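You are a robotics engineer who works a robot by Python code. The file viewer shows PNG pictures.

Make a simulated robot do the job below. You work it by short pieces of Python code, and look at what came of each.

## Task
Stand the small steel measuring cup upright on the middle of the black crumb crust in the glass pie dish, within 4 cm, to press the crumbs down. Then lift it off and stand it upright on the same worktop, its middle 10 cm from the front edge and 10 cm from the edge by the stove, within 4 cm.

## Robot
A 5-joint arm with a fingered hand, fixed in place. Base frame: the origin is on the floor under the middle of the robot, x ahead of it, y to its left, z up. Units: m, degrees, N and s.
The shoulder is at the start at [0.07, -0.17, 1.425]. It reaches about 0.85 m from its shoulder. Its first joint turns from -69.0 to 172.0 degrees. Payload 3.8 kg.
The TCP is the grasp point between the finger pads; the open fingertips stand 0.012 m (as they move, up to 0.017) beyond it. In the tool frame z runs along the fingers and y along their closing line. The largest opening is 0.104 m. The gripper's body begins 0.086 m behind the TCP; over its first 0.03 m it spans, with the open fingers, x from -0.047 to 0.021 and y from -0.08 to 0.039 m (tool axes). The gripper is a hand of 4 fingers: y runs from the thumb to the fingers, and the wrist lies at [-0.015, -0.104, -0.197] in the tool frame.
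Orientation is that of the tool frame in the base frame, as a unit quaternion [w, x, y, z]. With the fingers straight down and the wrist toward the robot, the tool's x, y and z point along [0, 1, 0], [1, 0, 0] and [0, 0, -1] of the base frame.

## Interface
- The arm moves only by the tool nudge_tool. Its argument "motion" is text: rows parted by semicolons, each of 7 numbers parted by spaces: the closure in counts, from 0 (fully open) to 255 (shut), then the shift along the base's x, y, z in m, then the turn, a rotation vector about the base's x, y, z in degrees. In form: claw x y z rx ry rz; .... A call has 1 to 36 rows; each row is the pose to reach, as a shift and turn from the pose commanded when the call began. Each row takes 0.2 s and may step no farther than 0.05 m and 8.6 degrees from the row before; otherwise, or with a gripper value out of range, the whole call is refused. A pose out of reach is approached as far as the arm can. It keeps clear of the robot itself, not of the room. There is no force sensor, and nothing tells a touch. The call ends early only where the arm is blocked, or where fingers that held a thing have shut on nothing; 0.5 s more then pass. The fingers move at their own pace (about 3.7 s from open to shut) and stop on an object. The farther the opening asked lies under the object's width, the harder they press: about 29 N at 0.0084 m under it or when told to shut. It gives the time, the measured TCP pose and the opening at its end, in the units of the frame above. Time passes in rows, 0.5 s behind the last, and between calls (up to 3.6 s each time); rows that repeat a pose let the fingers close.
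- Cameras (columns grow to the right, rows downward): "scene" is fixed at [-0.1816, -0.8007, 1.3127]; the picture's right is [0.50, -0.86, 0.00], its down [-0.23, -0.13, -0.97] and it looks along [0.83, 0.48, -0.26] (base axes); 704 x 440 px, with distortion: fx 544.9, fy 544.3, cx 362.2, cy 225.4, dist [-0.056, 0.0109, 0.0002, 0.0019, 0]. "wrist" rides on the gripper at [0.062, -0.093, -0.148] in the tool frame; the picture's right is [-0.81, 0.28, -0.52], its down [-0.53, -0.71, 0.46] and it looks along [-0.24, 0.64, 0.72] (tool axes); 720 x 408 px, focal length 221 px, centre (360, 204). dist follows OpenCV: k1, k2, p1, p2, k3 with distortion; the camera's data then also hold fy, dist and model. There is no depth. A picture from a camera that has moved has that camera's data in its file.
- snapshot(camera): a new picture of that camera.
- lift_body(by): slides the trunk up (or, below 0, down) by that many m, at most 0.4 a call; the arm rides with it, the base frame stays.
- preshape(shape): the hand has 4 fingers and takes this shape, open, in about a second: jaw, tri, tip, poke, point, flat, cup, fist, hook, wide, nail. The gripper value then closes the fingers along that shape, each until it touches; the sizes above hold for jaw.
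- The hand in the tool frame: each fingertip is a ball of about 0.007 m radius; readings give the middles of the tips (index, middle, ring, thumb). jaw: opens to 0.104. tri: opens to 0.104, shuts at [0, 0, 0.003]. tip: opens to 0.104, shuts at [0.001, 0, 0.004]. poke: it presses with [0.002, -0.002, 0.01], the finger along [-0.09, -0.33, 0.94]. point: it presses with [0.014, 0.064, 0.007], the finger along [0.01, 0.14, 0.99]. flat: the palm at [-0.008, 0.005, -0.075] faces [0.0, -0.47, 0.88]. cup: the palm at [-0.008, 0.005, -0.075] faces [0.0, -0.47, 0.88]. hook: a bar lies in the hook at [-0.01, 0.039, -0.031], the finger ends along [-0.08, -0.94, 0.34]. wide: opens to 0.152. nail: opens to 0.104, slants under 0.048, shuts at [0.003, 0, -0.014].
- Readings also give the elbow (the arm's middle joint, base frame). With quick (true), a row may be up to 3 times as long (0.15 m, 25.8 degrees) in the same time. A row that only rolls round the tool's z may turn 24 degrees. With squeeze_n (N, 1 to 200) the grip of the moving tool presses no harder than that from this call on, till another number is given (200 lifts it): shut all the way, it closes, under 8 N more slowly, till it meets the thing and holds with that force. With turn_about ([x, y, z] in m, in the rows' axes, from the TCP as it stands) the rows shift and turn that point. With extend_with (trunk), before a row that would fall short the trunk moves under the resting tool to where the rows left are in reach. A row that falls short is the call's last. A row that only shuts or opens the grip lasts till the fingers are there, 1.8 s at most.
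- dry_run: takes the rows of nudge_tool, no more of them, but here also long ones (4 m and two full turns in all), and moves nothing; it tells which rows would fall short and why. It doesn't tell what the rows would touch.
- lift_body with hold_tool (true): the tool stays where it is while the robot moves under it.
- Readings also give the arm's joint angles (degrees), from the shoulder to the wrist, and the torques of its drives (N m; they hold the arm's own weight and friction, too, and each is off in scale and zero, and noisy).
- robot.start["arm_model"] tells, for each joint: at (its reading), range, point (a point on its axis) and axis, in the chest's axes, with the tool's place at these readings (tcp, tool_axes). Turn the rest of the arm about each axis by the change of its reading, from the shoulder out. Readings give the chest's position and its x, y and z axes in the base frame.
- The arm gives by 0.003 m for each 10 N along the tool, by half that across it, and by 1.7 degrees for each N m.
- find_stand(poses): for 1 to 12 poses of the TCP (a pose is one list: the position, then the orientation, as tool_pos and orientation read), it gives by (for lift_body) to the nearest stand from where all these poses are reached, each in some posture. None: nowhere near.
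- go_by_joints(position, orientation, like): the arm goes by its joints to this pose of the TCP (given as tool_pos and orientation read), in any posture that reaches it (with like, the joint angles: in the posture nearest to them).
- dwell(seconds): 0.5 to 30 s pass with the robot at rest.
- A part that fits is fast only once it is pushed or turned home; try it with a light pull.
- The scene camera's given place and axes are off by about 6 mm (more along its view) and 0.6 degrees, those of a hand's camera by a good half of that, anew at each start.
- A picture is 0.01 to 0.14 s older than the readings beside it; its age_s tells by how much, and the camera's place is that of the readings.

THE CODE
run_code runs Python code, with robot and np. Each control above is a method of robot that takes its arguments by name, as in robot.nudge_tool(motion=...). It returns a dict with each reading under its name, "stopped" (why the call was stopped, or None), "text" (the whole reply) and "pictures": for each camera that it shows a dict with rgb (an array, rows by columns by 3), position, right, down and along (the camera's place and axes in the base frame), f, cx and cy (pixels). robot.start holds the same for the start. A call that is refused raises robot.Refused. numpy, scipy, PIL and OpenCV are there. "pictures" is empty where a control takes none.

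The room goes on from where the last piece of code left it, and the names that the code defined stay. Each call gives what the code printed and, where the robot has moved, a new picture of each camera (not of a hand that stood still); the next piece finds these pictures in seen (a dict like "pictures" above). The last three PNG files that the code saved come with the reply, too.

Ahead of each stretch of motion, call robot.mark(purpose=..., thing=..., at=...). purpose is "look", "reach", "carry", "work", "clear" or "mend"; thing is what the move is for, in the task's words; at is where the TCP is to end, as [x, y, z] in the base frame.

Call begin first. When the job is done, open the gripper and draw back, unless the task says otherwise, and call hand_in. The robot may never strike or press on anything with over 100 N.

Request:
begin()

```text
The code runs in /workdir/runs/start0.
t: 0.0
tool_pos: [0.4164, -0.2754, 1.0924]
orientation: [0.001, 0.707, 0.707, 0.0]
finger_gap: 0.1038
shape: jaw
fingertips: [[0.0062, 0.0574, 0.0032], [-0.0113, 0.0592, 0.0039], [-0.0283, 0.059, 0.0001], [0.0002, -0.0585, 0.0021]]
joint angles: [-53.0, 132.6, 0.0, 134.1, 0.0, -44.1, 132.6]
joint torques: [9.95, 4.95, 0.19, 0.29, 0.05, -0.37, 0.04]
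elbow: [0.2687, -0.4202, 1.5367]
trunk travel left (down, up): [-0.878, 0.062]
chest position: [-0.0, 0.0001, 1.4253]
chest axes: [[1.0, -0.0002, 0.0], [0.0002, 1.0, 0.0002], [0.0, -0.0002, 1.0]]
at 0 s; pictures: scene, wrist
```

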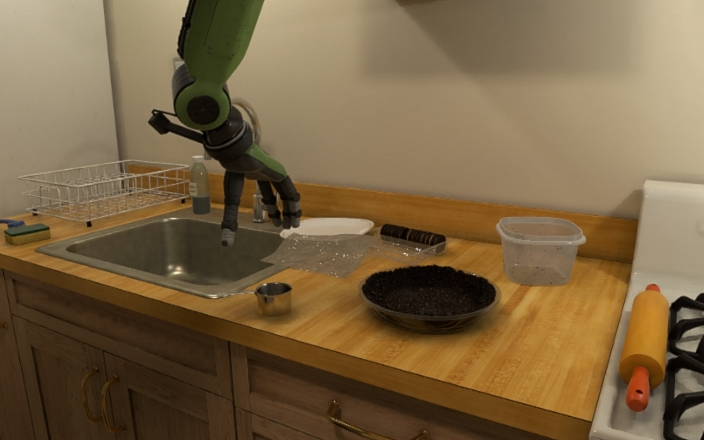

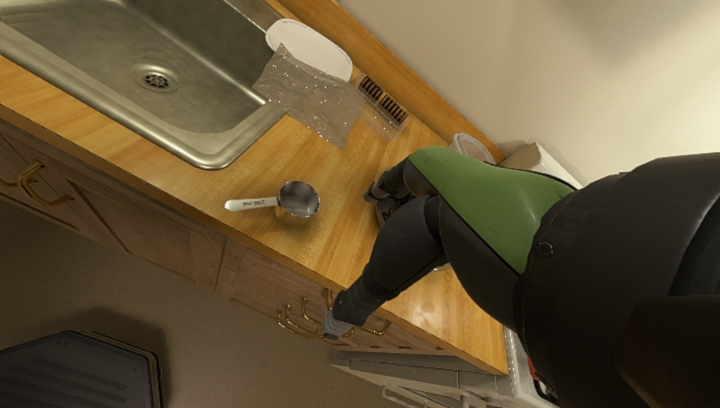

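```python
import cv2, json
from PIL import Image
S=robot.start
for k,v in S.items():
    if k!='pictures': print(k, v)
for c,p in S['pictures'].items():
    print(c,{k:(v if k!='rgb' else v.shape) for k,v in p.items()})
def up(rgb,box,s,name,grid=10):
    x0,y0,x1,y1=box
    im=Image.fromarray(rgb).crop(box).resize(((x1-x0)*s,(y1-y0)*s),Image.BICUBIC)
    a=np.array(im).copy()
    if grid:
        for x in range((x0//grid+1)*grid,x1,grid):
            X=int((x-x0+0.5)*s); cv2.line(a,(X,0),(X,8),(0,255,255),1)
            if x%(2*grid)==0: cv2.putText(a,str(x),(X-12,20),0,0.4,(0,255,255),1)
        for y in range((y0//grid+1)*grid,y1,grid):
            Y=int((y-y0+0.5)*s); cv2.line(a,(0,Y),(8,Y),(0,255,255),1)
            cv2.putText(a,str(y),(10,Y+4),0,0.4,(0,255,255),1)
    Image.fromarray(a).save(name)
sc=S['pictures']['scene']; wr=S['pictures']['wrist']
up(sc['rgb'],(205,260,315,330),10,'a.png')
up(wr['rgb'],(215,165,335,235),9,'b.png')
up(sc['rgb'],(340,245,520,350),6,'c.png')
```

```text
stopped None
text t: 0.0
tool_pos: [0.4164, -0.2754, 1.0924]
orientation: [0.001, 0.707, 0.707, 0.0]
finger_gap: 0.1038
shape: jaw
fingertips: [[0.0062, 0.0574, 0.0032], [-0.0113, 0.0592, 0.0039], [-0.0283, 0.059, 0.0001], [0.0002, -0.0585, 0.0021]]
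joint angles: [-53.0, 132.6, 0.0, 134.1, 0.0, -44.1, 132.6]
joint torques: [9.95, 4.95, 0.19, 0.29, 0.05, -0.37, 0.04]
elbow: [0.2687, -0.4202, 1.5367]
trunk travel left (down, up): [-0.878, 0.062]
chest position: [-0.0, 0.0001, 1.4253]
chest axes: [[1.0, -0.0002, 0.0], [0.0002, 1.0, 0.0002], [0.0, -0.0002, 1.0]]
t 0.0
tool_pos [0.4164, -0.2754, 1.0924]
orientation [0.001, 0.707, 0.707, 0.0]
finger_gap 0.1038
shape jaw
fingertips [[0.0062, 0.0574, 0.0032], [-0.0113, 0.0592, 0.0039], [-0.0283, 0.059, 0.0001], [0.0002, -0.0585, 0.0021]]
joint angles [-53.0, 132.6, 0.0, 134.1, 0.0, -44.1, 132.6]
joint torques [9.95, 4.95, 0.19, 0.29, 0.05, -0.37, 0.04]
elbow [0.2687, -0.4202, 1.5367]
trunk travel left (down, up) [-0.878, 0.062]
chest position [-0.0, 0.0001, 1.4253]
chest axes [[1.0, -0.0002, 0.0], [0.0002, 1.0, 0.0002], [0.0, -0.0002, 1.0]]
arm_model {'at': [-52.97, 132.58, 0.0, 134.09, 0.0, -44.07, 132.57], 'range': [[-66.0, 170.0], [-23.0, 147.0], [0.0, 0.0], [2.0, 144.0], [0.0, 0.0], [-115.0, 115.0], [-172.0, 172.0]], 'point': [[0.0699, -0.1001, 0.0001], [0.0699, -0.1693, 0.0001], [0.125, -0.2442, 0.0416], [0.2712, -0.4192, 0.1149], [0.3003, -0.3885, 0.0294], [0.3112, -0.2897, -0.1358], [0.3443, -0.2897, -0.1798]], 'axis': [[0.0, -1.0, 0.0002], [-0.6023, 0.0002, 0.7982], [0.0, 0.0, 0.0], [0.5877, 0.6768, 0.4433], [0.0, 0.0, 0.0], [0.5877, 0.6768, 0.4433], [0.6021, 0.0001, -0.7984]], 'slides': [False, False, False, False, False, False, False], 'tcp': [0.4157, -0.2747, -0.3331], 'tool_axes': [[-0.0003, 1.0, -0.0001], [1.0, 0.0003, 0.0004], [0.0004, -0.0001, -1.0]]}
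scene {'position': array([-0.1816, -0.8007,  1.3127]), 'right': array([ 0.5017, -0.865 ,  0.    ]), 'down': array([-0.2261, -0.1311, -0.9652]), 'along': array([ 0.835 ,  0.4843, -0.2614]), 'f': 544.9, 'cx': 362.2, 'cy': 225.4, 'fy': 544.3, 'dist': array([-0.056 ,  0.0109,  0.0002,  0.0019,  0.    ]), 'model': 'radial', 'age_s': 0.034, 'rgb': (440, 704, 3)}
wrist {'position': array([ 0.323 , -0.214 ,  1.2399]), 'right': array([ 0.2756, -0.8096,  0.5182]), 'down': array([-0.7124, -0.534 , -0.4554]), 'along': array([ 0.6454, -0.2437, -0.7239]), 'f': 221.0, 'cx': 360.0, 'cy': 204.0, 'age_s': 0.033, 'rgb': (408, 720, 3)}
at 0 s; pictures: a.png, b.png, c.png
```

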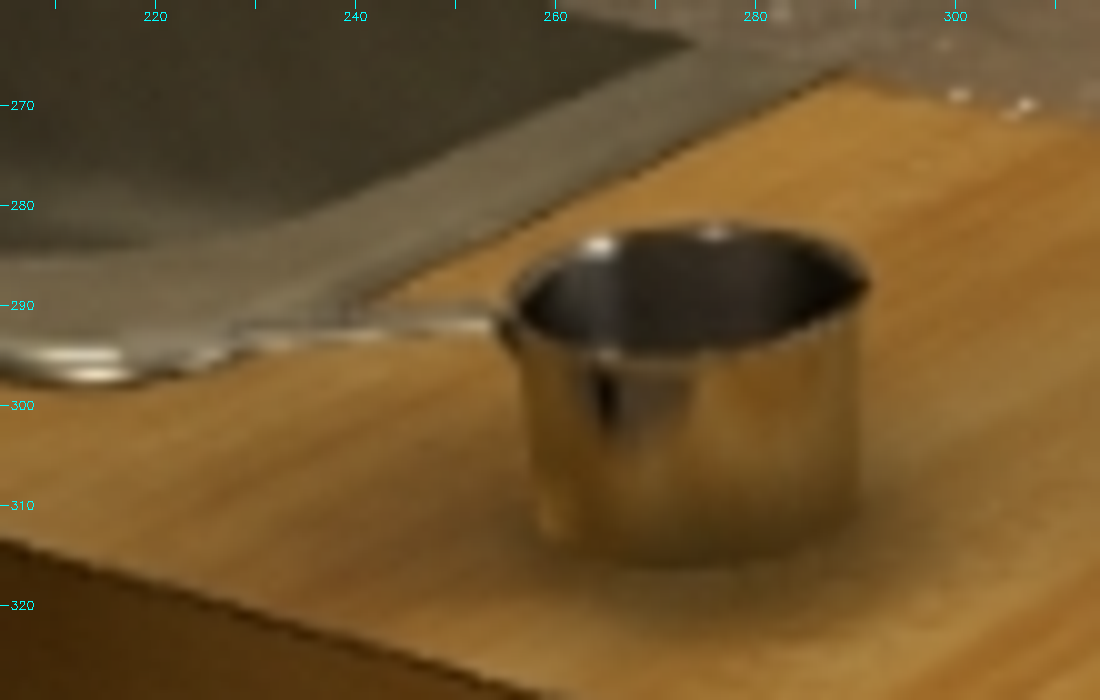

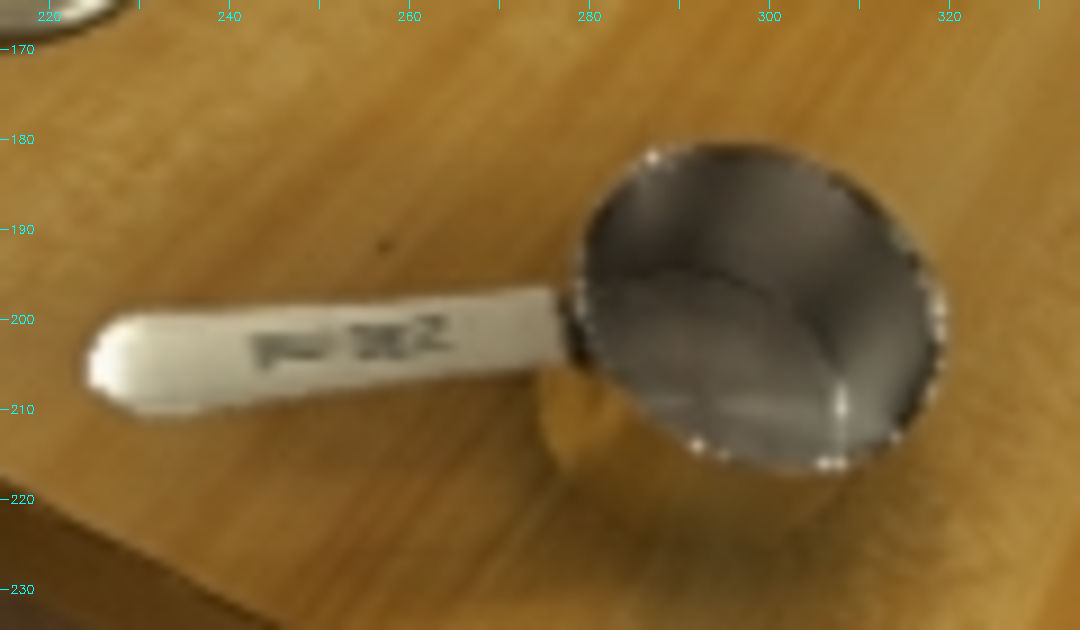

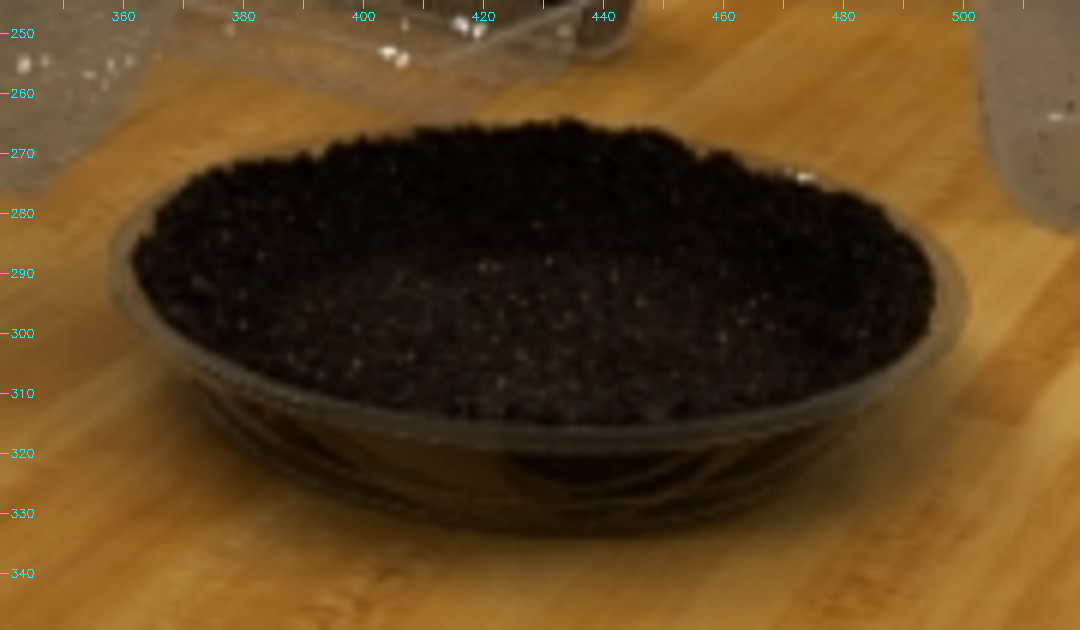

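```python
from scipy.spatial.transform import Rotation as Rot
from scipy.optimize import least_squares
np.set_printoptions(precision=4,suppress=True)
def camR(p):
    M=np.array([p['right'],p['down'],p['along']],float)
    u,_,vt=np.linalg.svd(M); return u@vt
def K(p): return np.array([[p['f'],0,p['cx']],[0,p.get('fy',p['f']),p['cy']],[0,0,1.]])
def ray(p,uv):
    uv=np.array(uv,float).reshape(-1,1,2)
    n=cv2.undistortPoints(uv,K(p),np.array(p.get('dist',np.zeros(5)),float)).reshape(-1,2)
    d=np.c_[n,np.ones(len(n))]@camR(p)
    return d/np.linalg.norm(d,axis=1)[:,None]
def proj(p,X):
    X=np.array(X,float).reshape(-1,3)
    c=(X-p['position'])@camR(p).T
    return cv2.projectPoints(c,np.zeros(3),np.zeros(3),K(p),np.array(p.get('dist',np.zeros(5)),float))[0].reshape(-1,2)
def onz(p,uv,z):
    d=ray(p,uv); t=(z-p['position'][2])/d[:,2]; return p['position']+d*t[:,None]
def tri(*obs):
    A=np.zeros((3,3));b=np.zeros(3)
    for p,uv in obs:
        d=ray(p,uv)[0];P=np.eye(3)-np.outer(d,d);A+=P;b+=P@p['position']
    X=np.linalg.solve(A,b)
    return X,[proj(p,X)[0]-uv for p,uv in obs]
print('cup rim',tri((sc,(273.2,288.6)),(wr,(299,198.7))))
print('handle root',tri((sc,(254,291.5)),(wr,(276.5,200.8))))
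up(sc['rgb'],(480,200,704,440),4,'a.png')
up(wr['rgb'],(380,240,560,408),6,'b.png')
up(sc['rgb'],(0,140,352,360),3,'c.png')
def toolR(r): 
    q=r['orientation']; return Rot.from_quat([q[1],q[2],q[3],q[0]]).as_matrix()
T=np.array(S['fingertips'])@toolR(S).T+S['tool_pos']
print(proj(sc,T),proj(wr,T))
```

```text
cup rim (array([ 0.5165, -0.2156,  0.9549]), [array([ 0.7894, -0.5385]), array([-1.0389,  0.4712])])
handle root (array([ 0.4947, -0.1907,  0.9521]), [array([ 1.1368, -0.6292]), array([-1.553 ,  0.6134])])
[[279.7095 224.0026]
 [289.2144 225.6007]
 [297.7606 224.6935]
 [231.4987 242.3523]] [[368.2389 194.5903]
 [382.0393 203.0297]
 [397.1897 210.3178]
 [332.1089 319.1684]]
at 0 s; pictures: a.png, b.png, c.png
```

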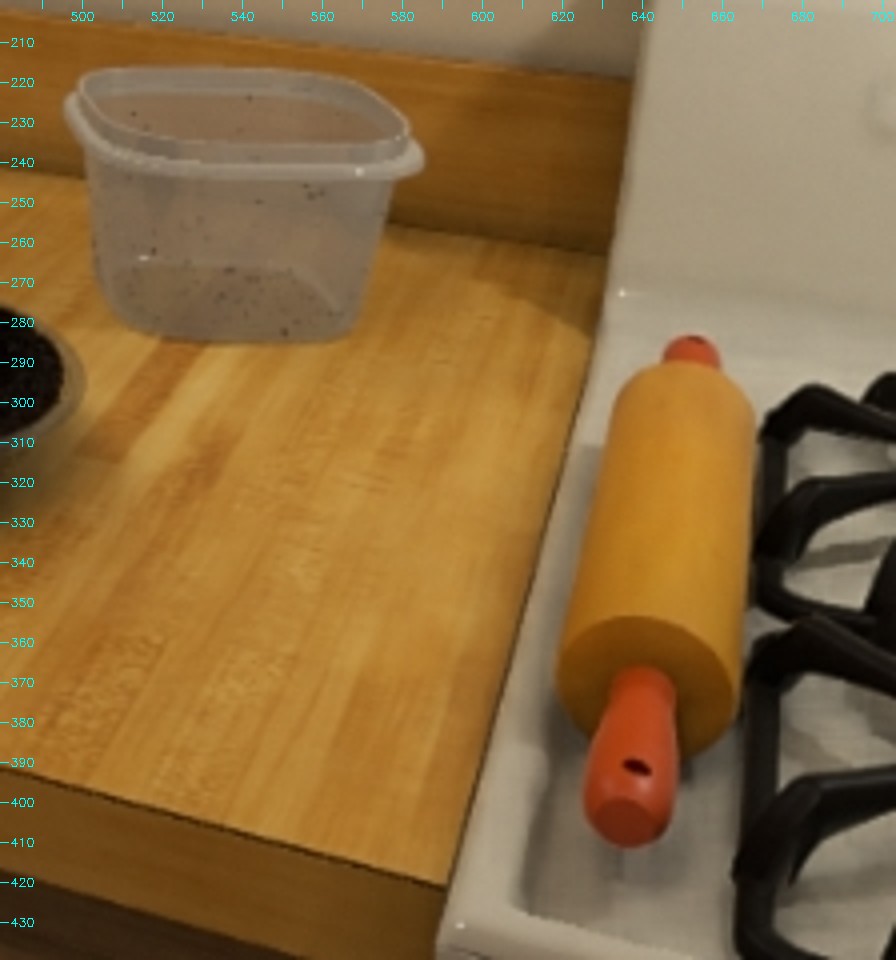

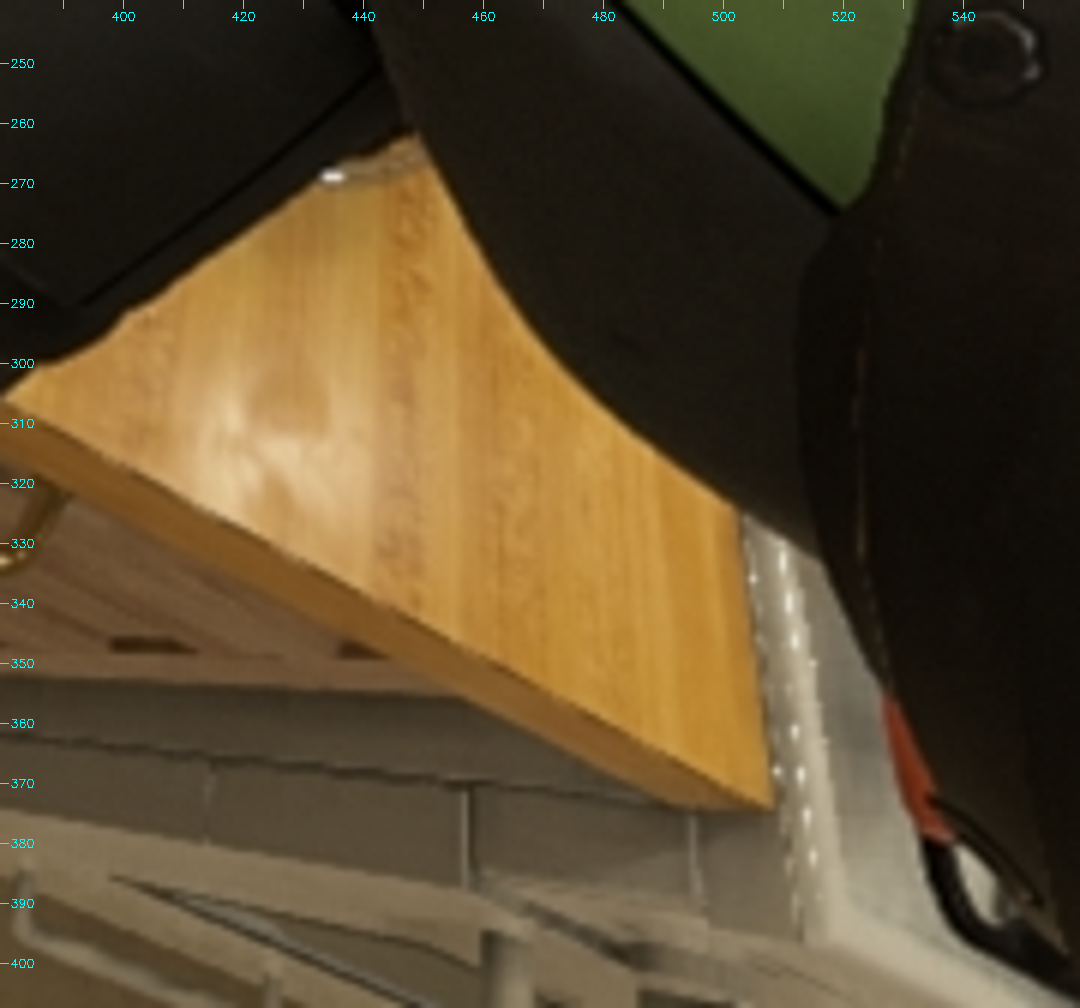

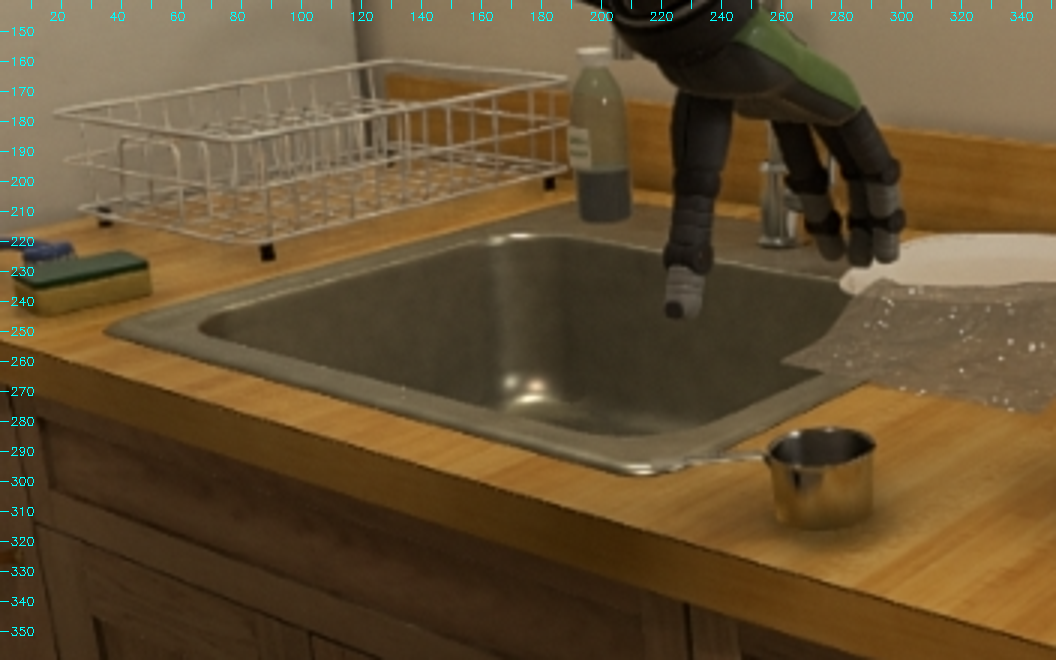

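```python
print('corner',tri((sc,(590.3,420.5)),(wr,(508.5,374))))
for z in (0.90,0.91,0.92):
    print(z)
    print(onz(sc,[(590.3,420.5),(480,391.5),(205,313.5),(0,252.5),(629.5,281),(631,263)],z))
    print(onz(wr,[(508.5,374),(380,306),(215,218),(503,325)],z))
up(sc['rgb'],(210,190,320,255),10,'a.png')
up(wr['rgb'],(310,160,440,350),6,'b.png')
up(wr['rgb'],(0,0,440,260),3,'c.png')
```

```text
corner (array([ 0.4505, -0.7552,  0.9119]), [array([ 0.07  , -0.1089]), array([-0.0715,  0.033 ])])
0.9
[[ 0.469  -0.7538  0.9   ]
 [ 0.4653 -0.6114  0.9   ]
 [ 0.4613 -0.0965  0.9   ]
 [ 0.4566  0.6195  0.9   ]
 [ 1.0303 -0.7529  0.9   ]
 [ 1.1606 -0.7457  0.9   ]]
[[ 0.4553 -0.7751  0.9   ]
 [ 0.4539 -0.4298  0.9   ]
 [ 0.4535 -0.1351  0.9   ]
 [ 0.5541 -0.7787  0.9   ]]
0.91
[[ 0.4533 -0.7549  0.91  ]
 [ 0.4497 -0.616   0.91  ]
 [ 0.4457 -0.1136  0.91  ]
 [ 0.4412  0.5851  0.91  ]
 [ 1.0009 -0.7541  0.91  ]
 [ 1.1281 -0.747   0.91  ]]
[[ 0.4514 -0.7586  0.91  ]
 [ 0.45   -0.4235  0.91  ]
 [ 0.4496 -0.1374  0.91  ]
 [ 0.5473 -0.7621  0.91  ]]
0.92
[[ 0.4375 -0.7561  0.92  ]
 [ 0.434  -0.6205  0.92  ]
 [ 0.4301 -0.1306  0.92  ]
 [ 0.4257  0.5507  0.92  ]
 [ 0.9716 -0.7553  0.92  ]
 [ 1.0956 -0.7484  0.92  ]]
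[[ 0.4475 -0.7421  0.92  ]
 [ 0.4462 -0.4171  0.92  ]
 [ 0.4458 -0.1397  0.92  ]
 [ 0.5405 -0.7455  0.92  ]]
at 0 s; pictures: a.png, b.png, c.png
```

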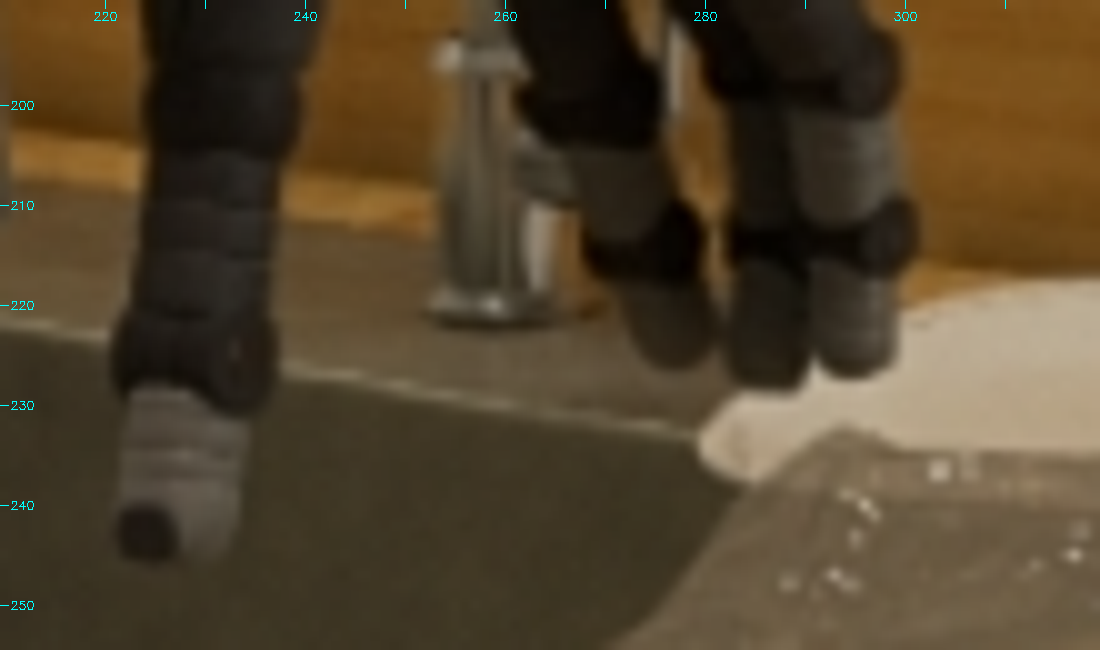

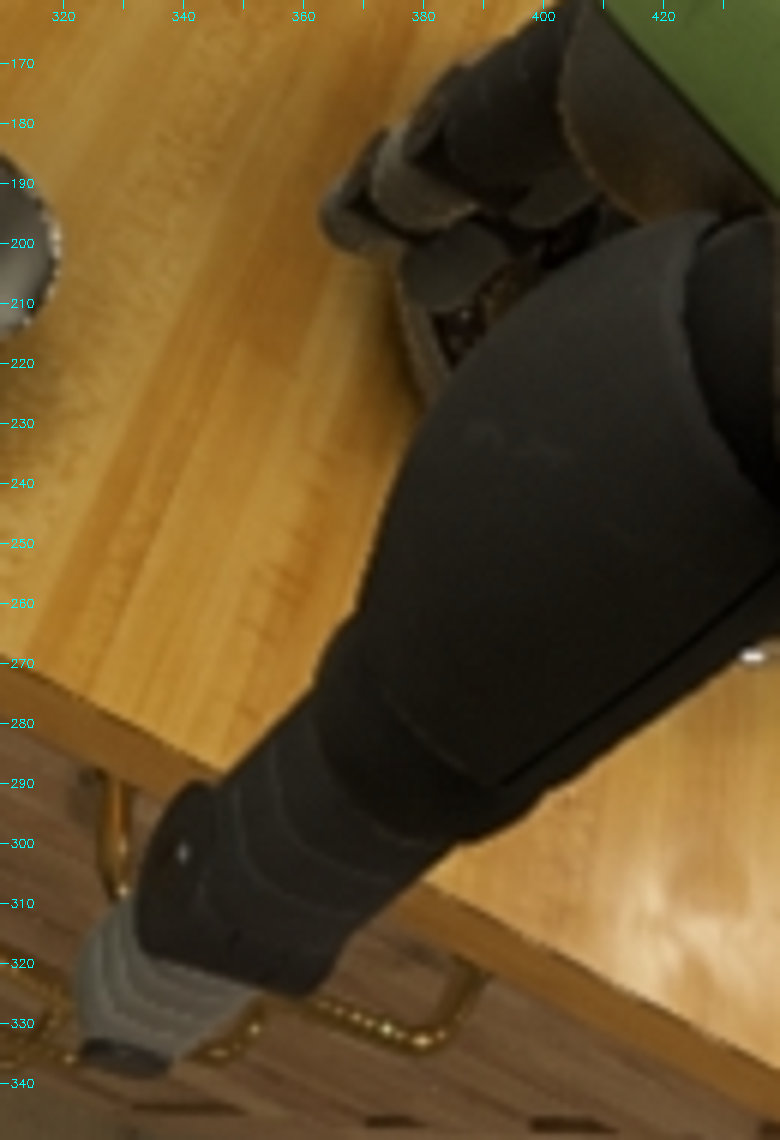

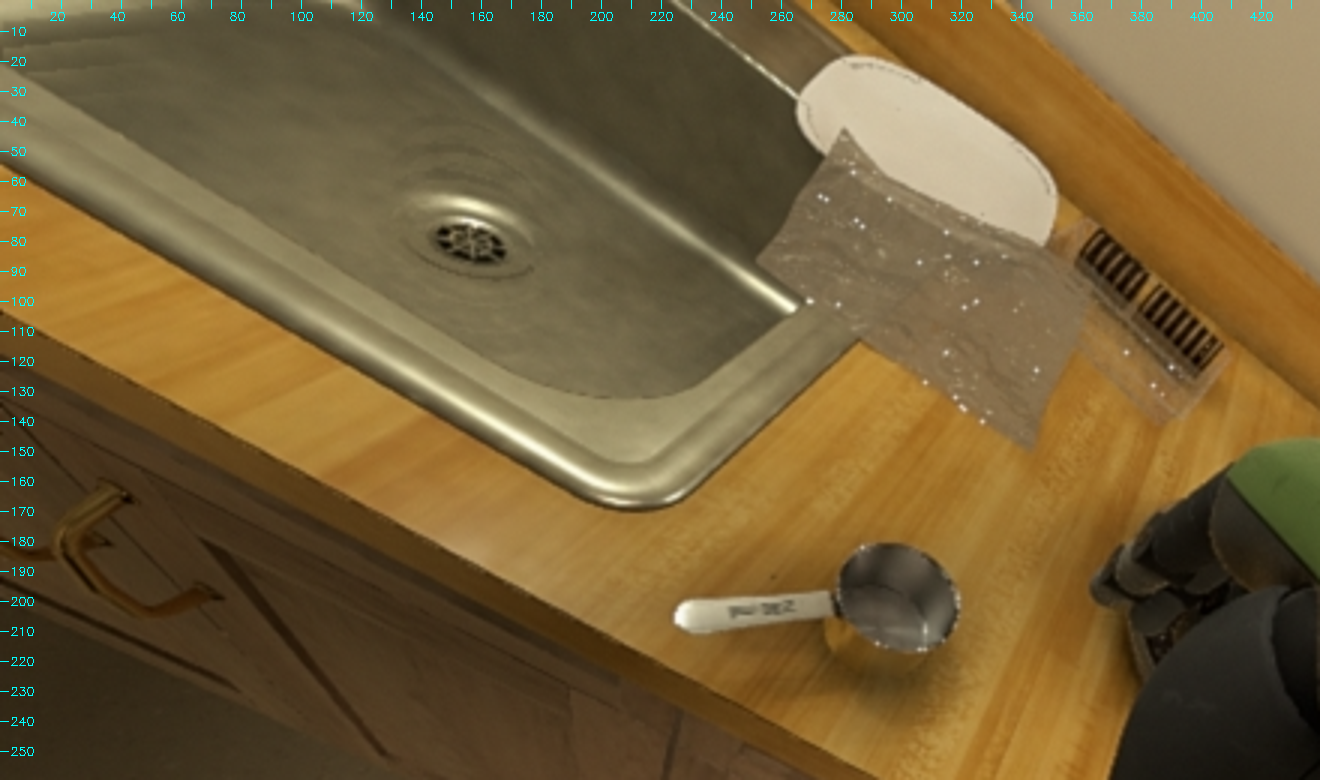

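```python
def adj(p,d):
    q=dict(p); R=camR(p)@Rot.from_rotvec(d[3:6]).as_matrix().T
    q['right'],q['down'],q['along']=R; q['position']=p['position']+d[:3]; return q
def zp(pts,x0,y0,s): return np.array(pts,float)/s+np.array([x0,y0])-0.5
cup_s=zp([(505,310),(530,268),(600,236),(715,222),(800,233),(850,255),(873,285),(850,318),(780,346),(690,364),(605,360),(540,342)],205,260,10)
cup_w=zp([(578,290),(592,222),(652,156),(730,142),(820,160),(900,220),(945,310),(935,392),(897,440),(830,470),(760,468),(697,447),(620,385)],215,165,9)
cupb_s=zp([(545,535),(600,560),(680,568),(760,560),(830,532)],205,260,10)
dish_s=zp([(108,268),(130,222),(200,172),(800,170),(900,212),(955,260),(970,305),(950,355),(880,402),(780,433),(600,453),(450,445),(300,412),(200,370),(130,320)],340,245,6)
dish_w=np.vstack([zp([(396,285),(405,345),(428,400)],310,160,6),zp([(340,188),(420,165)],380,240,6)])
dishb_s=zp([(300,485),(420,522),(560,538),(700,525),(790,485)],340,245,6)
fe_s=np.array([(590.3,420.5),(480,391.7),(205,313.3),(259,329.4),(0,252.5),(351.5,355)])
fe_w=np.array([(508.5,374),(380,305.8),(215,217.8),(0,103),(310,268.3)])
se_s=np.array([(590.3,420.5),(629.5,281),(611.5,346)]); se_w=np.array([(508.5,374),(503,325)])
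tips_s=np.array([(276,221.5),(285.8,223.8),(294.7,222.6),(227.5,240.3)])
pairs=[((260.5,260),(251.5,86.3)),((344,277),(343,149.5)),((289,266.7),(286,113)),((294,231.8),(281.3,42))]
def circ(c,r,z,n=360):
    a=np.linspace(0,2*np.pi,n); return np.c_[c[0]+r*np.cos(a),c[1]+r*np.sin(a),np.full(n,z)]
def dcurve(p,X,pts):
    C=proj(p,X); out=[]
    for u in pts:
        i=np.argmin(np.linalg.norm(C[:-1]-u,axis=1)); t=C[i+1]-C[i]; t/=np.linalg.norm(t); e=u-C[i]
        out.append(t[0]*e[1]-t[1]*e[0])
    return np.array(out)
def res(v):
    s=adj(sc,v[:6]);w=adj(wr,v[6:12]);zt,xf,ys,yaw=v[12:16];cx,cy,cz,cr,cb=v[16:21];dx,dy,dz,dr=v[21:25]
    l=np.linspace(-0.02,1.4,300); FE=np.c_[xf-yaw*l,ys+l,zt+0*l]
    l=np.linspace(-0.02,0.6,100); SE=np.c_[xf+l,ys+yaw*l,zt+0*l]
    r=[v[:3]/0.005,v[3:6]/0.007,v[6:9]/0.0025,v[9:12]/0.004,[yaw/0.02],[(cr-cb-0.002)/0.002]]
    sg=0.5
    r+=[dcurve(s,FE,fe_s)/sg,dcurve(w,FE[:250],fe_w)/sg,dcurve(s,SE,se_s)/sg,dcurve(w,SE,se_w)/sg]
    r+=[dcurve(s,circ((cx,cy),cr,cz),cup_s)/sg,dcurve(w,circ((cx,cy),cr,cz),cup_w)/sg,dcurve(s,circ((cx,cy),cb,zt),cupb_s)/sg]
    r+=[dcurve(s,circ((dx,dy),dr,dz),dish_s)/0.7,dcurve(w,circ((dx,dy),dr,dz),dish_w)/0.7]
    r+=[((proj(s,T)-tips_s)/1.5).ravel()]
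    for a,b in pairs: r+=[np.ravel(tri((s,a),(w,b))[1])/1.0]
    return np.concatenate(r)
v0=np.r_[np.zeros(12),0.912,0.45,-0.755,0,0.516,-0.215,0.955,0.03,0.028,0.63,-0.46,0.95,0.12]
o=least_squares(res,v0,x_scale=0.01,diff_step=None); v=o.x
sd=np.sqrt(np.diag(np.linalg.inv(o.jac.T@o.jac)))
print(o.cost); print(v[:12]); print('top',v[12:16],sd[12:16]);print('cup',v[16:21],sd[16:21]);print('dish',v[21:],sd[21:])
print(o.fun)
scA=adj(sc,v[:6]);wrA=adj(wr,v[6:12])
print('handle',onz(wrA,[(224,205.5),(276.5,200.8)],v[18]), tri((scA,(215,293)),(wrA,(224,205.5))))
print(onz(scA,dishb_s,v[12])[:,:2]-v[21:23])
```

```text
14.980325382949266
[ 0.0039 -0.0019 -0.0032  0.0039  0.0047 -0.0035 -0.0018  0.0016  0.0012
  0.0042  0.0011 -0.0007]
top [ 0.9077  0.4486 -0.7582 -0.001 ] [0.0023 0.0031 0.0029 0.0032]
cup [ 0.5241 -0.2147  0.9478  0.0324  0.0296] [0.003  0.0024 0.0021 0.0003 0.0011]
dish [ 0.6626 -0.4522  0.9445  0.1265] [0.0038 0.002  0.0021 0.001 ]
[ 0.7896 -0.3825 -0.6415  0.5525  0.6682 -0.4942 -0.7144  0.6551  0.4642
  1.0452  0.2672 -0.1725 -0.0516  0.3829  1.0274 -1.4419 -0.2202 -1.189
  0.1942  0.2415  0.6782  0.0132 -0.0855  0.0211  0.2654 -0.5569  0.4944
  0.0563 -0.4625  1.2911  0.2488  0.2022  0.7078  0.5739 -0.0723 -0.7487
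 -0.0428  0.257  -0.0903  0.6705  0.3501  0.0914 -0.0814 -0.7086  0.4137
 -0.1562  0.3018  0.0282 -0.0162 -0.0837  0.0702  0.3243 -0.0899 -0.1641
 -0.3382  0.1727 -0.0737 -0.1003  0.0892 -0.4665 -0.5734 -0.4205  0.6257
 -0.1542  0.2045 -0.0024 -0.3455  0.0595  0.1299  0.0852  0.258   0.1284
 -0.7667 -1.5395 -1.1344 -0.1259  1.7599  1.7931  0.6214 -0.0968  0.042
  0.2332 -0.1368 -0.2801 -0.3737 -0.1358 -0.0514  0.0626 -0.0526  0.0386
  0.0693 -0.0248  0.3707 -0.4697 -0.4545  0.2933 -0.3862  0.348   0.4808
 -0.2329  0.2756 -0.3612 -0.3809  0.2827]
handle [[ 0.4531 -0.1408  0.9478]
 [ 0.498  -0.1888  0.9478]] (array([ 0.4528, -0.1417,  0.9498]), [array([-0.4   ,  0.1263]), array([ 0.6268, -0.1683])])
[[-0.0952  0.0282]
 [-0.0997 -0.0108]
 [-0.0901 -0.0478]
 [-0.0645 -0.078 ]
 [-0.029  -0.0912]]
at 0 s; pictures: none, as the robot has not moved
```

```python
AM=S['arm_model']; at=np.array(AM['at']); rng=np.array(AM['range']); PT=np.array(AM['point']); AX=np.array(AM['axis'])
ACT=[0,1,3,5,6]
def fk(q,h=1.4253,pts=False):
    R=np.eye(3);t=np.zeros(3);P=[]
    for i in range(7):
        P.append(R@PT[i]+t+[0,0,h])
        if i not in ACT: continue
        Ri=Rot.from_rotvec(AX[i]/np.linalg.norm(AX[i])*np.radians(q[i]-at[i])).as_matrix()
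        t=t+R@(PT[i]-Ri@PT[i]); R=R@Ri
    p=R@np.array(AM['tcp'])+t+[0,0,h]; Rt=R@np.array(AM['tool_axes']).T
    return (p,Rt,np.array(P)) if pts else (p,Rt)
def ik(pos,dn=(0,0,1),h=1.4253,q0=at):
    dn=np.array(dn,float);dn/=np.linalg.norm(dn)
    def full(x):
        q=np.zeros(7);q[ACT]=x;return q
    def f(x):
        p,R=fk(full(x),h); return np.r_[(p-pos)*10,R@dn-[0,0,-1]]
    o=least_squares(f,np.clip(np.array(q0)[ACT],rng[ACT,0]+.01,rng[ACT,1]-.01),bounds=(rng[ACT,0],rng[ACT,1]))
    q=full(o.x);p,R=fk(q,h)
    return q,np.degrees(np.arctan2(R[1,1],R[0,1])),np.linalg.norm(o.fun),R
CUP=np.array([0.524,-0.2147]);DISH=np.array([0.6626,-0.4522]);GOAL=np.array([0.549,-0.658]);ZT=0.908
for h in (1.48,1.4253,1.35,1.3,1.25,1.2,1.1):
    print('h',h)
    for n,p in (('start',S['tool_pos']),('cupup',np.r_[CUP,1.0]),('cup',np.r_[CUP,0.932]),('dishup',np.r_[DISH,1.0]),('dish',np.r_[DISH,0.945]),('goal',np.r_[GOAL,0.932])):
        q,yaw,e,R=ik(np.array(p),h=h);print('  ',n,q.round(1),round(yaw,1),round(e,4))
```

```text
h 1.48
   start [-66.  146.4   0.  128.9   0.  -50.8 156.5] -11.6 0.0533
   cupup [-66.  147.    0.  110.8   0.  -22.  172. ] -20.8 1.2662
   cup [-66.  147.    0.  110.6   0.  -19.9 172. ] -20.2 1.7786
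   dishup [-66.  140.7   0.   86.3   0.  -15.  156.6] -18.5 1.5028
   dish [-66.  139.    0.   88.5   0.  -15.6 155.1] -18.5 1.9742
   goal [ 39.   36.1   0.   11.    0.  -14.4  39.9] -53.6 0.3896
h 1.4253
   start [-52.7 132.2   0.  133.8   0.  -43.4 131.8] 0.5 0.0
   cupup [-63.  147.    0.  113.1   0.  -24.  172. ] -20.4 0.9759
   cup [-66.  147.    0.  110.7   0.  -21.4 172. ] -20.6 1.3554
   dishup [-66.  142.3   0.   83.5   0.  -13.9 158.2] -18.6 1.0467
   dish [-66.  140.7   0.   86.3   0.  -15.  156.6] -18.4 1.5054
   goal [ 46.2  37.7   0.   10.2   0.  -25.7  39.3] -59.6 0.166
h 1.35
   start [-41.7 121.    0.  144.    0.  -55.7 120.5] -0.4 0.2523
   cupup [-54.7 147.    0.  118.4   0.  -25.2 171.6] -18.4 0.6573
   cup [-62.3 147.    0.  113.7   0.  -24.1 172. ] -20.3 0.9418
   dishup [-66.  144.4   0.   77.7   0.   -9.6 160. ] -18.4 0.455
   dish [-66.  142.9   0.   82.2   0.  -13.2 158.7] -18.6 0.8819
   goal [ 50.7  40.    0.   20.2   0.  -49.2  42.6] -69.3 0.0
h 1.3
   start [-34.5 118.1   0.  144.    0.  -52.  112.9] 5.5 0.495
   cupup [-47.7 147.    0.  121.4   0.  -23.7 161.3] -8.6 0.4843
   cup [-56.8 147.    0.  117.2   0.  -25.  172. ] -19.1 0.7261
   dishup [-66.  145.8   0.   69.7   0.    1.2 159.8] -16.4 0.1248
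   dish [-66.  144.2   0.   78.2   0.  -10.1 159.9] -18.5 0.4921
   goal [ 47.5  41.7   0.   35.4   0.  -64.5  48.3] -75.3 0.0
h 1.25
   start [-27.9 119.    0.  144.    0.  -49.1 110.5] 10.3 0.7355
   cupup [-40.5 147.    0.  123.2   0.  -20.1 152.2] 0.7 0.3379
   cup [-50.2 147.    0.  120.4   0.  -24.5 164.9] -12.1 0.5439
   dishup [-63.1 145.9   0.   62.7   0.   15.8 155. ] -10.7 0.0
   dish [-66.  145.6   0.   70.9   0.   -0.6 159.9] -16.8 0.1529
   goal [ 48.7  43.4   0.   42.9   0.  -74.   48.9] -77.8 0.0
h 1.2
   start [-20.8 121.7   0.  144.    0.  -45.8 110.1] 15.5 0.9392
   cupup [-33.3 147.    0.  123.2   0.  -13.5 144.4] 9.7 0.2286
   cup [-43.1 147.    0.  122.7   0.  -21.7 155.3] -2.6 0.3871
   dishup [-57.4 144.8   0.   61.5   0.   23.2 149. ] -5.1 0.0
   dish [-63.7 146.    0.   62.7   0.   15.1 155.7] -11.3 0.0
   goal [ 51.6  44.8   0.   47.7   0.  -81.1  46.7] -78.2 0.0
h 1.1
   start [-14.2 142.8   0.   94.8   0.   77.4  76.7] 96.0 0.0
   cupup [-19.9 147.    0.  118.2   0.    6.2 135.8] 23.4 0.1612
   cup [-28.7 147.    0.  122.2   0.   -7.6 140.5] 15.0 0.1847
   dishup [-50.2 145.2   0.   53.2   0.   40.3 142.6] 3.3 0.0
   dish [-53.5 144.6   0.   58.7   0.   30.7 145.1] -0.6 0.0
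   goal [ 61.2  47.    0.   51.9   0.  -90.   35.8] -73.1 0.0
at 0 s; pictures: none, as the robot has not moved
```

```python
import time
AXn=AX/np.maximum(np.linalg.norm(AX,axis=1)[:,None],1e-9)
KK=[np.array([[0,-a[2],a[1]],[a[2],0,-a[0]],[-a[1],a[0],0]]) for a in AXn]; KK2=[k@k for k in KK]; I3=np.eye(3)
TCP0=np.array(AM['tcp']);TA=np.array(AM['tool_axes']).T
def fk(q,h=1.4253,pts=False):
    R=I3;t=np.array([0,0,h]);P=[]
    for i in ACT:
        if pts:P.append(R@PT[i]+t)
        a=np.radians(q[i]-at[i]);Ri=I3+np.sin(a)*KK[i]+(1-np.cos(a))*KK2[i]
        t=t+R@(PT[i]-Ri@PT[i]); R=R@Ri
    return (R@TCP0+t,R@TA,np.array(P)) if pts else (R@TCP0+t,R@TA)
rs=np.random.RandomState(0)
def allik(p,dn,h,n=25):
    out=[]
    for k in range(n):
        q0=rng[:,0]+rs.rand(7)*(rng[:,1]-rng[:,0])
        q,yaw,e,R=ik(p,dn,h,q0)
        if e<1e-3 and not any(np.abs(q-o[0]).max()<1 for o in out): out.append((q,yaw))
    return out
t0=time.time()
for h in (1.4253,1.3,1.2,1.1,1.0):
    print('h',h)
    for n,p in (('cup',np.r_[CUP,0.932]),('dish',np.r_[DISH,0.945]),('goal',np.r_[GOAL,0.932])):
        for q,yaw in allik(p,(0,0,1),h): print('  ',n,q[ACT].round(1),'yaw',round(yaw,1),'elbow',fk(q,h,True)[2][2].round(2))
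print(time.time()-t0)
```

```text
h 1.4253
   cup [  6.2   7.1  97.  -66.8  11.8] yaw -10.3 elbow [ 0.14 -0.21  1.09]
   dish [ 47.4  22.4  26.8 -42.1  25.4] yaw -37.6 elbow [ 0.32 -0.3   1.23]
h 1.3
   cup [ 13.3   8.4 114.4 -91.7  13.7] yaw -13.0 elbow [ 0.18 -0.22  0.98]
   dish [ 44.2  25.4  57.6 -71.8  30.7] yaw -43.7 elbow [ 0.31 -0.31  1.1 ]
   goal [ 47.5  41.7  35.4 -64.5  48.3] yaw -75.3 elbow [ 0.28 -0.4   1.15]
h 1.2
   cup [  25.1    8.9  121.9 -111.    13.5] yaw -14.7 elbow [ 0.24 -0.22  0.91]
   dish [ 50.9  27.   65.6 -86.2  28.4] yaw -45.0 elbow [ 0.32 -0.32  1.03]
   dish [-63.7 146.   62.7  15.1 155.7] yaw -11.3 elbow [ 0.34 -0.36  1.3 ]
   goal [ 51.6  44.8  47.7 -81.1  46.7] yaw -78.2 elbow [ 0.28 -0.41  1.07]
h 1.1
   dish [ 61.5  27.8  66.5 -95.9  21.7] yaw -42.4 elbow [ 0.35 -0.33  0.98]
   dish [-53.5 144.6  58.7  30.7 145.1] yaw -0.6 elbow [ 0.31 -0.37  1.24]
   goal [ 61.2  47.   51.9 -90.   35.8] yaw -73.1 elbow [ 0.29 -0.42  1.01]
   goal [-58.3 124.6  35.8  45.8 134.1] yaw -11.4 elbow [ 0.25 -0.45  1.18]
h 1.0
   dish [  75.7   27.6   60.2 -101.    11. ] yaw -35.6 elbow [ 0.37 -0.33  0.95]
   dish [-48.7 146.4  47.   48.3 142.6] yaw 4.9 elbow [ 0.3  -0.36  1.16]
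   goal [ 76.7  47.4  48.  -93.1  16.3] yaw -59.8 elbow [ 0.3  -0.42  0.98]
   goal [-58.7 128.6  17.   64.8 137.5] yaw -10.8 elbow [ 0.27 -0.43  1.09]
2.907384157180786
at 0 s; pictures: none, as the robot has not moved
```

```python
def dnv(a,b): # down in tool frame: a toward +y (wrist raised), b toward +x
    d=np.array([np.tan(np.radians(b)),np.tan(np.radians(a)),1]);return d/np.linalg.norm(d)
hs=np.arange(1.45,0.99,-0.05)
t0=time.time()
for a in (-20,-10,0,10,20):
  for b in (-30,-20,-10,0,10,20,30):
    s=''
    for n,p in (('cup',np.r_[CUP,0.932]),('dish',np.r_[DISH,0.945]),('goal',np.r_[GOAL,0.932])):
        ok=[]
        for h in hs:
            q,yaw,e,R=ik(p,dnv(a,b),h,at)
            if e<1e-3 and q[0]<0 and q[1]>70: ok.append((h,yaw))
        s+=f' | {n} '+(f'h {ok[0][0]:.2f}({ok[0][1]:.0f})..{ok[-1][0]:.2f}({ok[-1][1]:.0f})' if ok else '--')
    print(a,b,s)
print(time.time()-t0)
```

```text
-20 -30  | cup h 1.00(-8)..1.00(-8) | dish h 1.05(-37)..1.00(-32) | goal h 1.10(-41)..1.10(-41)
-20 -20  | cup h 1.05(-13)..1.00(0) | dish h 1.10(-32)..1.00(-22) | goal h 1.10(-31)..1.10(-31)
-20 -10  | cup h 1.00(8)..1.00(8) | dish h 1.20(-31)..1.00(-11) | goal h 1.05(-15)..1.05(-15)
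-20 0  | cup h 1.00(15)..1.00(15) | dish h 1.20(-21)..1.00(-2) | goal h 1.05(-4)..1.05(-4)
-20 10  | cup -- | dish h 1.20(-11)..1.00(8) | goal --
-20 20  | cup -- | dish h 1.20(-2)..1.00(16) | goal --
-20 30  | cup -- | dish h 1.20(6)..1.00(23) | goal --
-10 -30  | cup h 1.05(-13)..1.00(-4) | dish -- | goal h 1.10(-42)..1.10(-42)
-10 -20  | cup h 1.05(-2)..1.00(5) | dish h 1.10(-28)..1.00(-19) | goal h 1.10(-32)..1.10(-32)
-10 -10  | cup h 1.00(13)..1.00(13) | dish h 1.20(-27)..1.00(-8) | goal h 1.10(-21)..1.05(-17)
-10 0  | cup -- | dish h 1.20(-16)..1.00(3) | goal h 1.05(-5)..1.05(-5)
-10 10  | cup -- | dish h 1.20(-5)..1.00(14) | goal --
-10 20  | cup -- | dish h 1.20(5)..1.00(24) | goal --
-10 30  | cup -- | dish h 1.20(12)..1.00(31) | goal --
0 -30  | cup h 1.05(-8)..1.00(-3) | dish -- | goal h 1.10(-44)..1.10(-44)
0 -20  | cup h 1.05(1)..1.05(1) | dish h 1.05(-22)..1.00(-20) | goal h 1.15(-42)..1.10(-36)
0 -10  | cup -- | dish h 1.20(-25)..1.00(-8) | goal h 1.10(-25)..1.00(-23)
0 0  | cup -- | dish h 1.20(-11)..1.00(5) | goal h 1.05(-9)..1.00(-11)
0 10  | cup -- | dish h 1.20(2)..1.00(19) | goal --
0 20  | cup -- | dish h 1.20(12)..1.00(30) | goal --
0 30  | cup -- | dish h 1.20(20)..1.00(39) | goal --
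10 -30  | cup -- | dish -- | goal --
10 -20  | cup -- | dish -- | goal --
10 -10  | cup -- | dish h 1.15(-21)..1.10(-16) | goal --
10 0  | cup -- | dish -- | goal --
10 10  | cup -- | dish -- | goal --
10 20  | cup -- | dish -- | goal --
10 30  | cup -- | dish h 1.15(35)..1.00(48) | goal --
20 -30  | cup -- | dish -- | goal --
20 -20  | cup -- | dish -- | goal --
20 -10  | cup -- | dish -- | goal --
20 0  | cup -- | dish -- | goal --
20 10  | cup -- | dish -- | goal --
20 20  | cup -- | dish -- | goal --
20 30  | cup -- | dish -- | goal h 1.00(52)..1.00(52)
12.036607503890991
at 0 s; pictures: none, as the robot has not moved
```

```python
qd=np.array([20,20,0,80,0,-70,20.])
hs=np.arange(1.45,1.14,-0.025)
for a in (-20,-10,0,10):
  for b in (-20,-10,0,10,20,30):
    s=''
    for n,p in (('cup',np.r_[CUP,0.932]),('dish',np.r_[DISH,0.945]),('goal',np.r_[GOAL,0.932])):
        ok=[]
        for h in hs:
            q,yaw,e,R=ik(p,dnv(a,b),h,qd)
            if e<1e-3 and q[1]<70: ok.append((h,yaw))
        s+=f' | {n} '+(f'h {ok[0][0]:.2f}({ok[0][1]:.0f})..{ok[-1][0]:.2f}({ok[-1][1]:.0f})' if ok else '--')
    print(a,b,s)
def quat(R):
    x,y,z,w=Rot.from_matrix(R).as_quat();return [float(w),float(x),float(y),float(z)]
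for h in (1.4253,1.33):
    P=[]
    for p in (np.r_[CUP,1.05],np.r_[CUP,0.932],np.r_[DISH,0.945],np.r_[GOAL,0.932]):
        q,yaw,e,R=ik(p,(0,0,1),h,qd);P.append(list(p)+quat(R));print(q.round(1),yaw,e)
    print(robot.find_stand(poses=P)['text'])
print(robot.dry_run(motion="0 0.108 0.06 -0.04 0 0 0; 0 0.108 0.06 -0.16 0 0 0")['text'])
```

```text
-20 -20  | cup h 1.45(-23)..1.15(-30) | dish h 1.45(-44)..1.15(-56) | goal h 1.43(-63)..1.15(-87)
-20 -10  | cup h 1.45(-14)..1.15(-21) | dish h 1.45(-35)..1.15(-47) | goal h 1.43(-56)..1.15(-78)
-20 0  | cup h 1.45(-4)..1.15(-10) | dish h 1.45(-26)..1.15(-37) | goal h 1.43(-46)..1.15(-67)
-20 10  | cup h 1.45(6)..1.15(0) | dish h 1.45(-15)..1.15(-26) | goal h 1.43(-36)..1.15(-56)
-20 20  | cup h 1.45(15)..1.15(11) | dish h 1.45(-5)..1.15(-16) | goal h 1.43(-25)..1.15(-45)
-20 30  | cup h 1.45(25)..1.15(21) | dish h 1.45(5)..1.15(-5) | goal h 1.43(-14)..1.15(-34)
-10 -20  | cup h 1.45(-28)..1.15(-35) | dish h 1.45(-51)..1.15(-63) | goal h 1.43(-75)..1.15(-96)
-10 -10  | cup h 1.45(-18)..1.15(-25) | dish h 1.45(-42)..1.15(-52) | goal h 1.40(-69)..1.15(-85)
-10 0  | cup h 1.45(-7)..1.15(-13) | dish h 1.45(-31)..1.15(-41) | goal h 1.40(-58)..1.15(-73)
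-10 10  | cup h 1.45(5)..1.15(0) | dish h 1.45(-19)..1.15(-28) | goal h 1.40(-46)..1.15(-60)
-10 20  | cup h 1.45(16)..1.15(12) | dish h 1.45(-7)..1.15(-16) | goal h 1.40(-33)..1.15(-47)
-10 30  | cup h 1.45(27)..1.15(23) | dish h 1.45(4)..1.15(-5) | goal h 1.43(-18)..1.15(-35)
0 -20  | cup h 1.45(-35)..1.18(-41) | dish h 1.45(-60)..1.15(-70) | goal h 1.40(-90)..1.15(-105)
0 -10  | cup h 1.45(-24)..1.18(-30) | dish h 1.45(-49)..1.15(-59) | goal h 1.38(-82)..1.15(-93)
0 0  | cup h 1.45(-10)..1.20(-15) | dish h 1.43(-38)..1.15(-44) | goal h 1.35(-69)..1.15(-77)
0 10  | cup h 1.45(5)..1.18(1) | dish h 1.43(-23)..1.15(-29) | goal h 1.35(-53)..1.15(-60)
0 20  | cup h 1.45(19)..1.18(15) | dish h 1.45(-7)..1.15(-15) | goal h 1.38(-35)..1.15(-46)
0 30  | cup h 1.45(30)..1.15(27) | dish h 1.45(5)..1.15(-3) | goal h 1.40(-20)..1.15(-34)
10 -20  | cup h 1.45(-44)..1.23(-50) | dish h 1.43(-73)..1.15(-80) | goal h 1.35(-110)..1.15(-116)
10 -10  | cup h 1.45(-32)..1.23(-38) | dish h 1.40(-62)..1.15(-67) | goal h 1.30(-98)..1.15(-100)
10 0  | cup h 1.45(-14)..1.25(-19) | dish h 1.38(-42)..1.15(-47) | goal h 1.25(-73)..1.15(-73)
10 10  | cup h 1.45(7)..1.23(3) | dish h 1.38(-22)..1.15(-27) | goal h 1.25(-48)..1.15(-52)
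10 20  | cup h 1.45(24)..1.20(21) | dish h 1.40(-6)..1.15(-11) | goal h 1.30(-34)..1.15(-39)
10 30  | cup h 1.45(35)..1.18(33) | dish h 1.43(7)..1.15(1) | goal h 1.35(-22)..1.15(-29)
[ 12.7   8.3   0.  113.6   0.  -90.2  13.6] -12.817169110466379 8.499999720386031e-08
[  6.2   7.1   0.   97.    0.  -66.8  11.8] -10.265039874093778 8.499999593070241e-08
[ 47.4  22.4   0.   26.8   0.  -42.1  25.4] -37.64499334064832 8.500000233122597e-08
[ 46.2  37.7   0.   10.2   0.  -25.7  39.3] -59.58293768899839 0.16601388958161548
by: None
[  23.5    8.9    0.   121.3    0.  -108.8   13.6] -14.535458302648022 8.499999637654464e-08
[ 10.8   8.1   0.  111.    0.  -85.7  13.4] -12.324323000884853 8.499999615277821e-08
[ 43.3  24.8   0.   53.4   0.  -66.4  30.5] -42.70981835742408 8.499999637479234e-08
[ 48.4  40.7   0.   28.2   0.  -56.6  46. ] -72.40241097393579 8.500005429377652e-08
by: None
would fall short: row 1, 2 (row 1: the arm can't take that pose from this posture; short by 0.126 m and 0.0 degrees; no clear posture reaches the last pose from here; with extend_with the robot looks for a place from which the rows are in reach)
fingertips at the last pose, as now bent (base frame): [[0.582, -0.209, 0.929], [0.583, -0.226, 0.928], [0.583, -0.243, 0.932], [0.465, -0.215, 0.93]]
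at 0 s; pictures: scene, wrist
```

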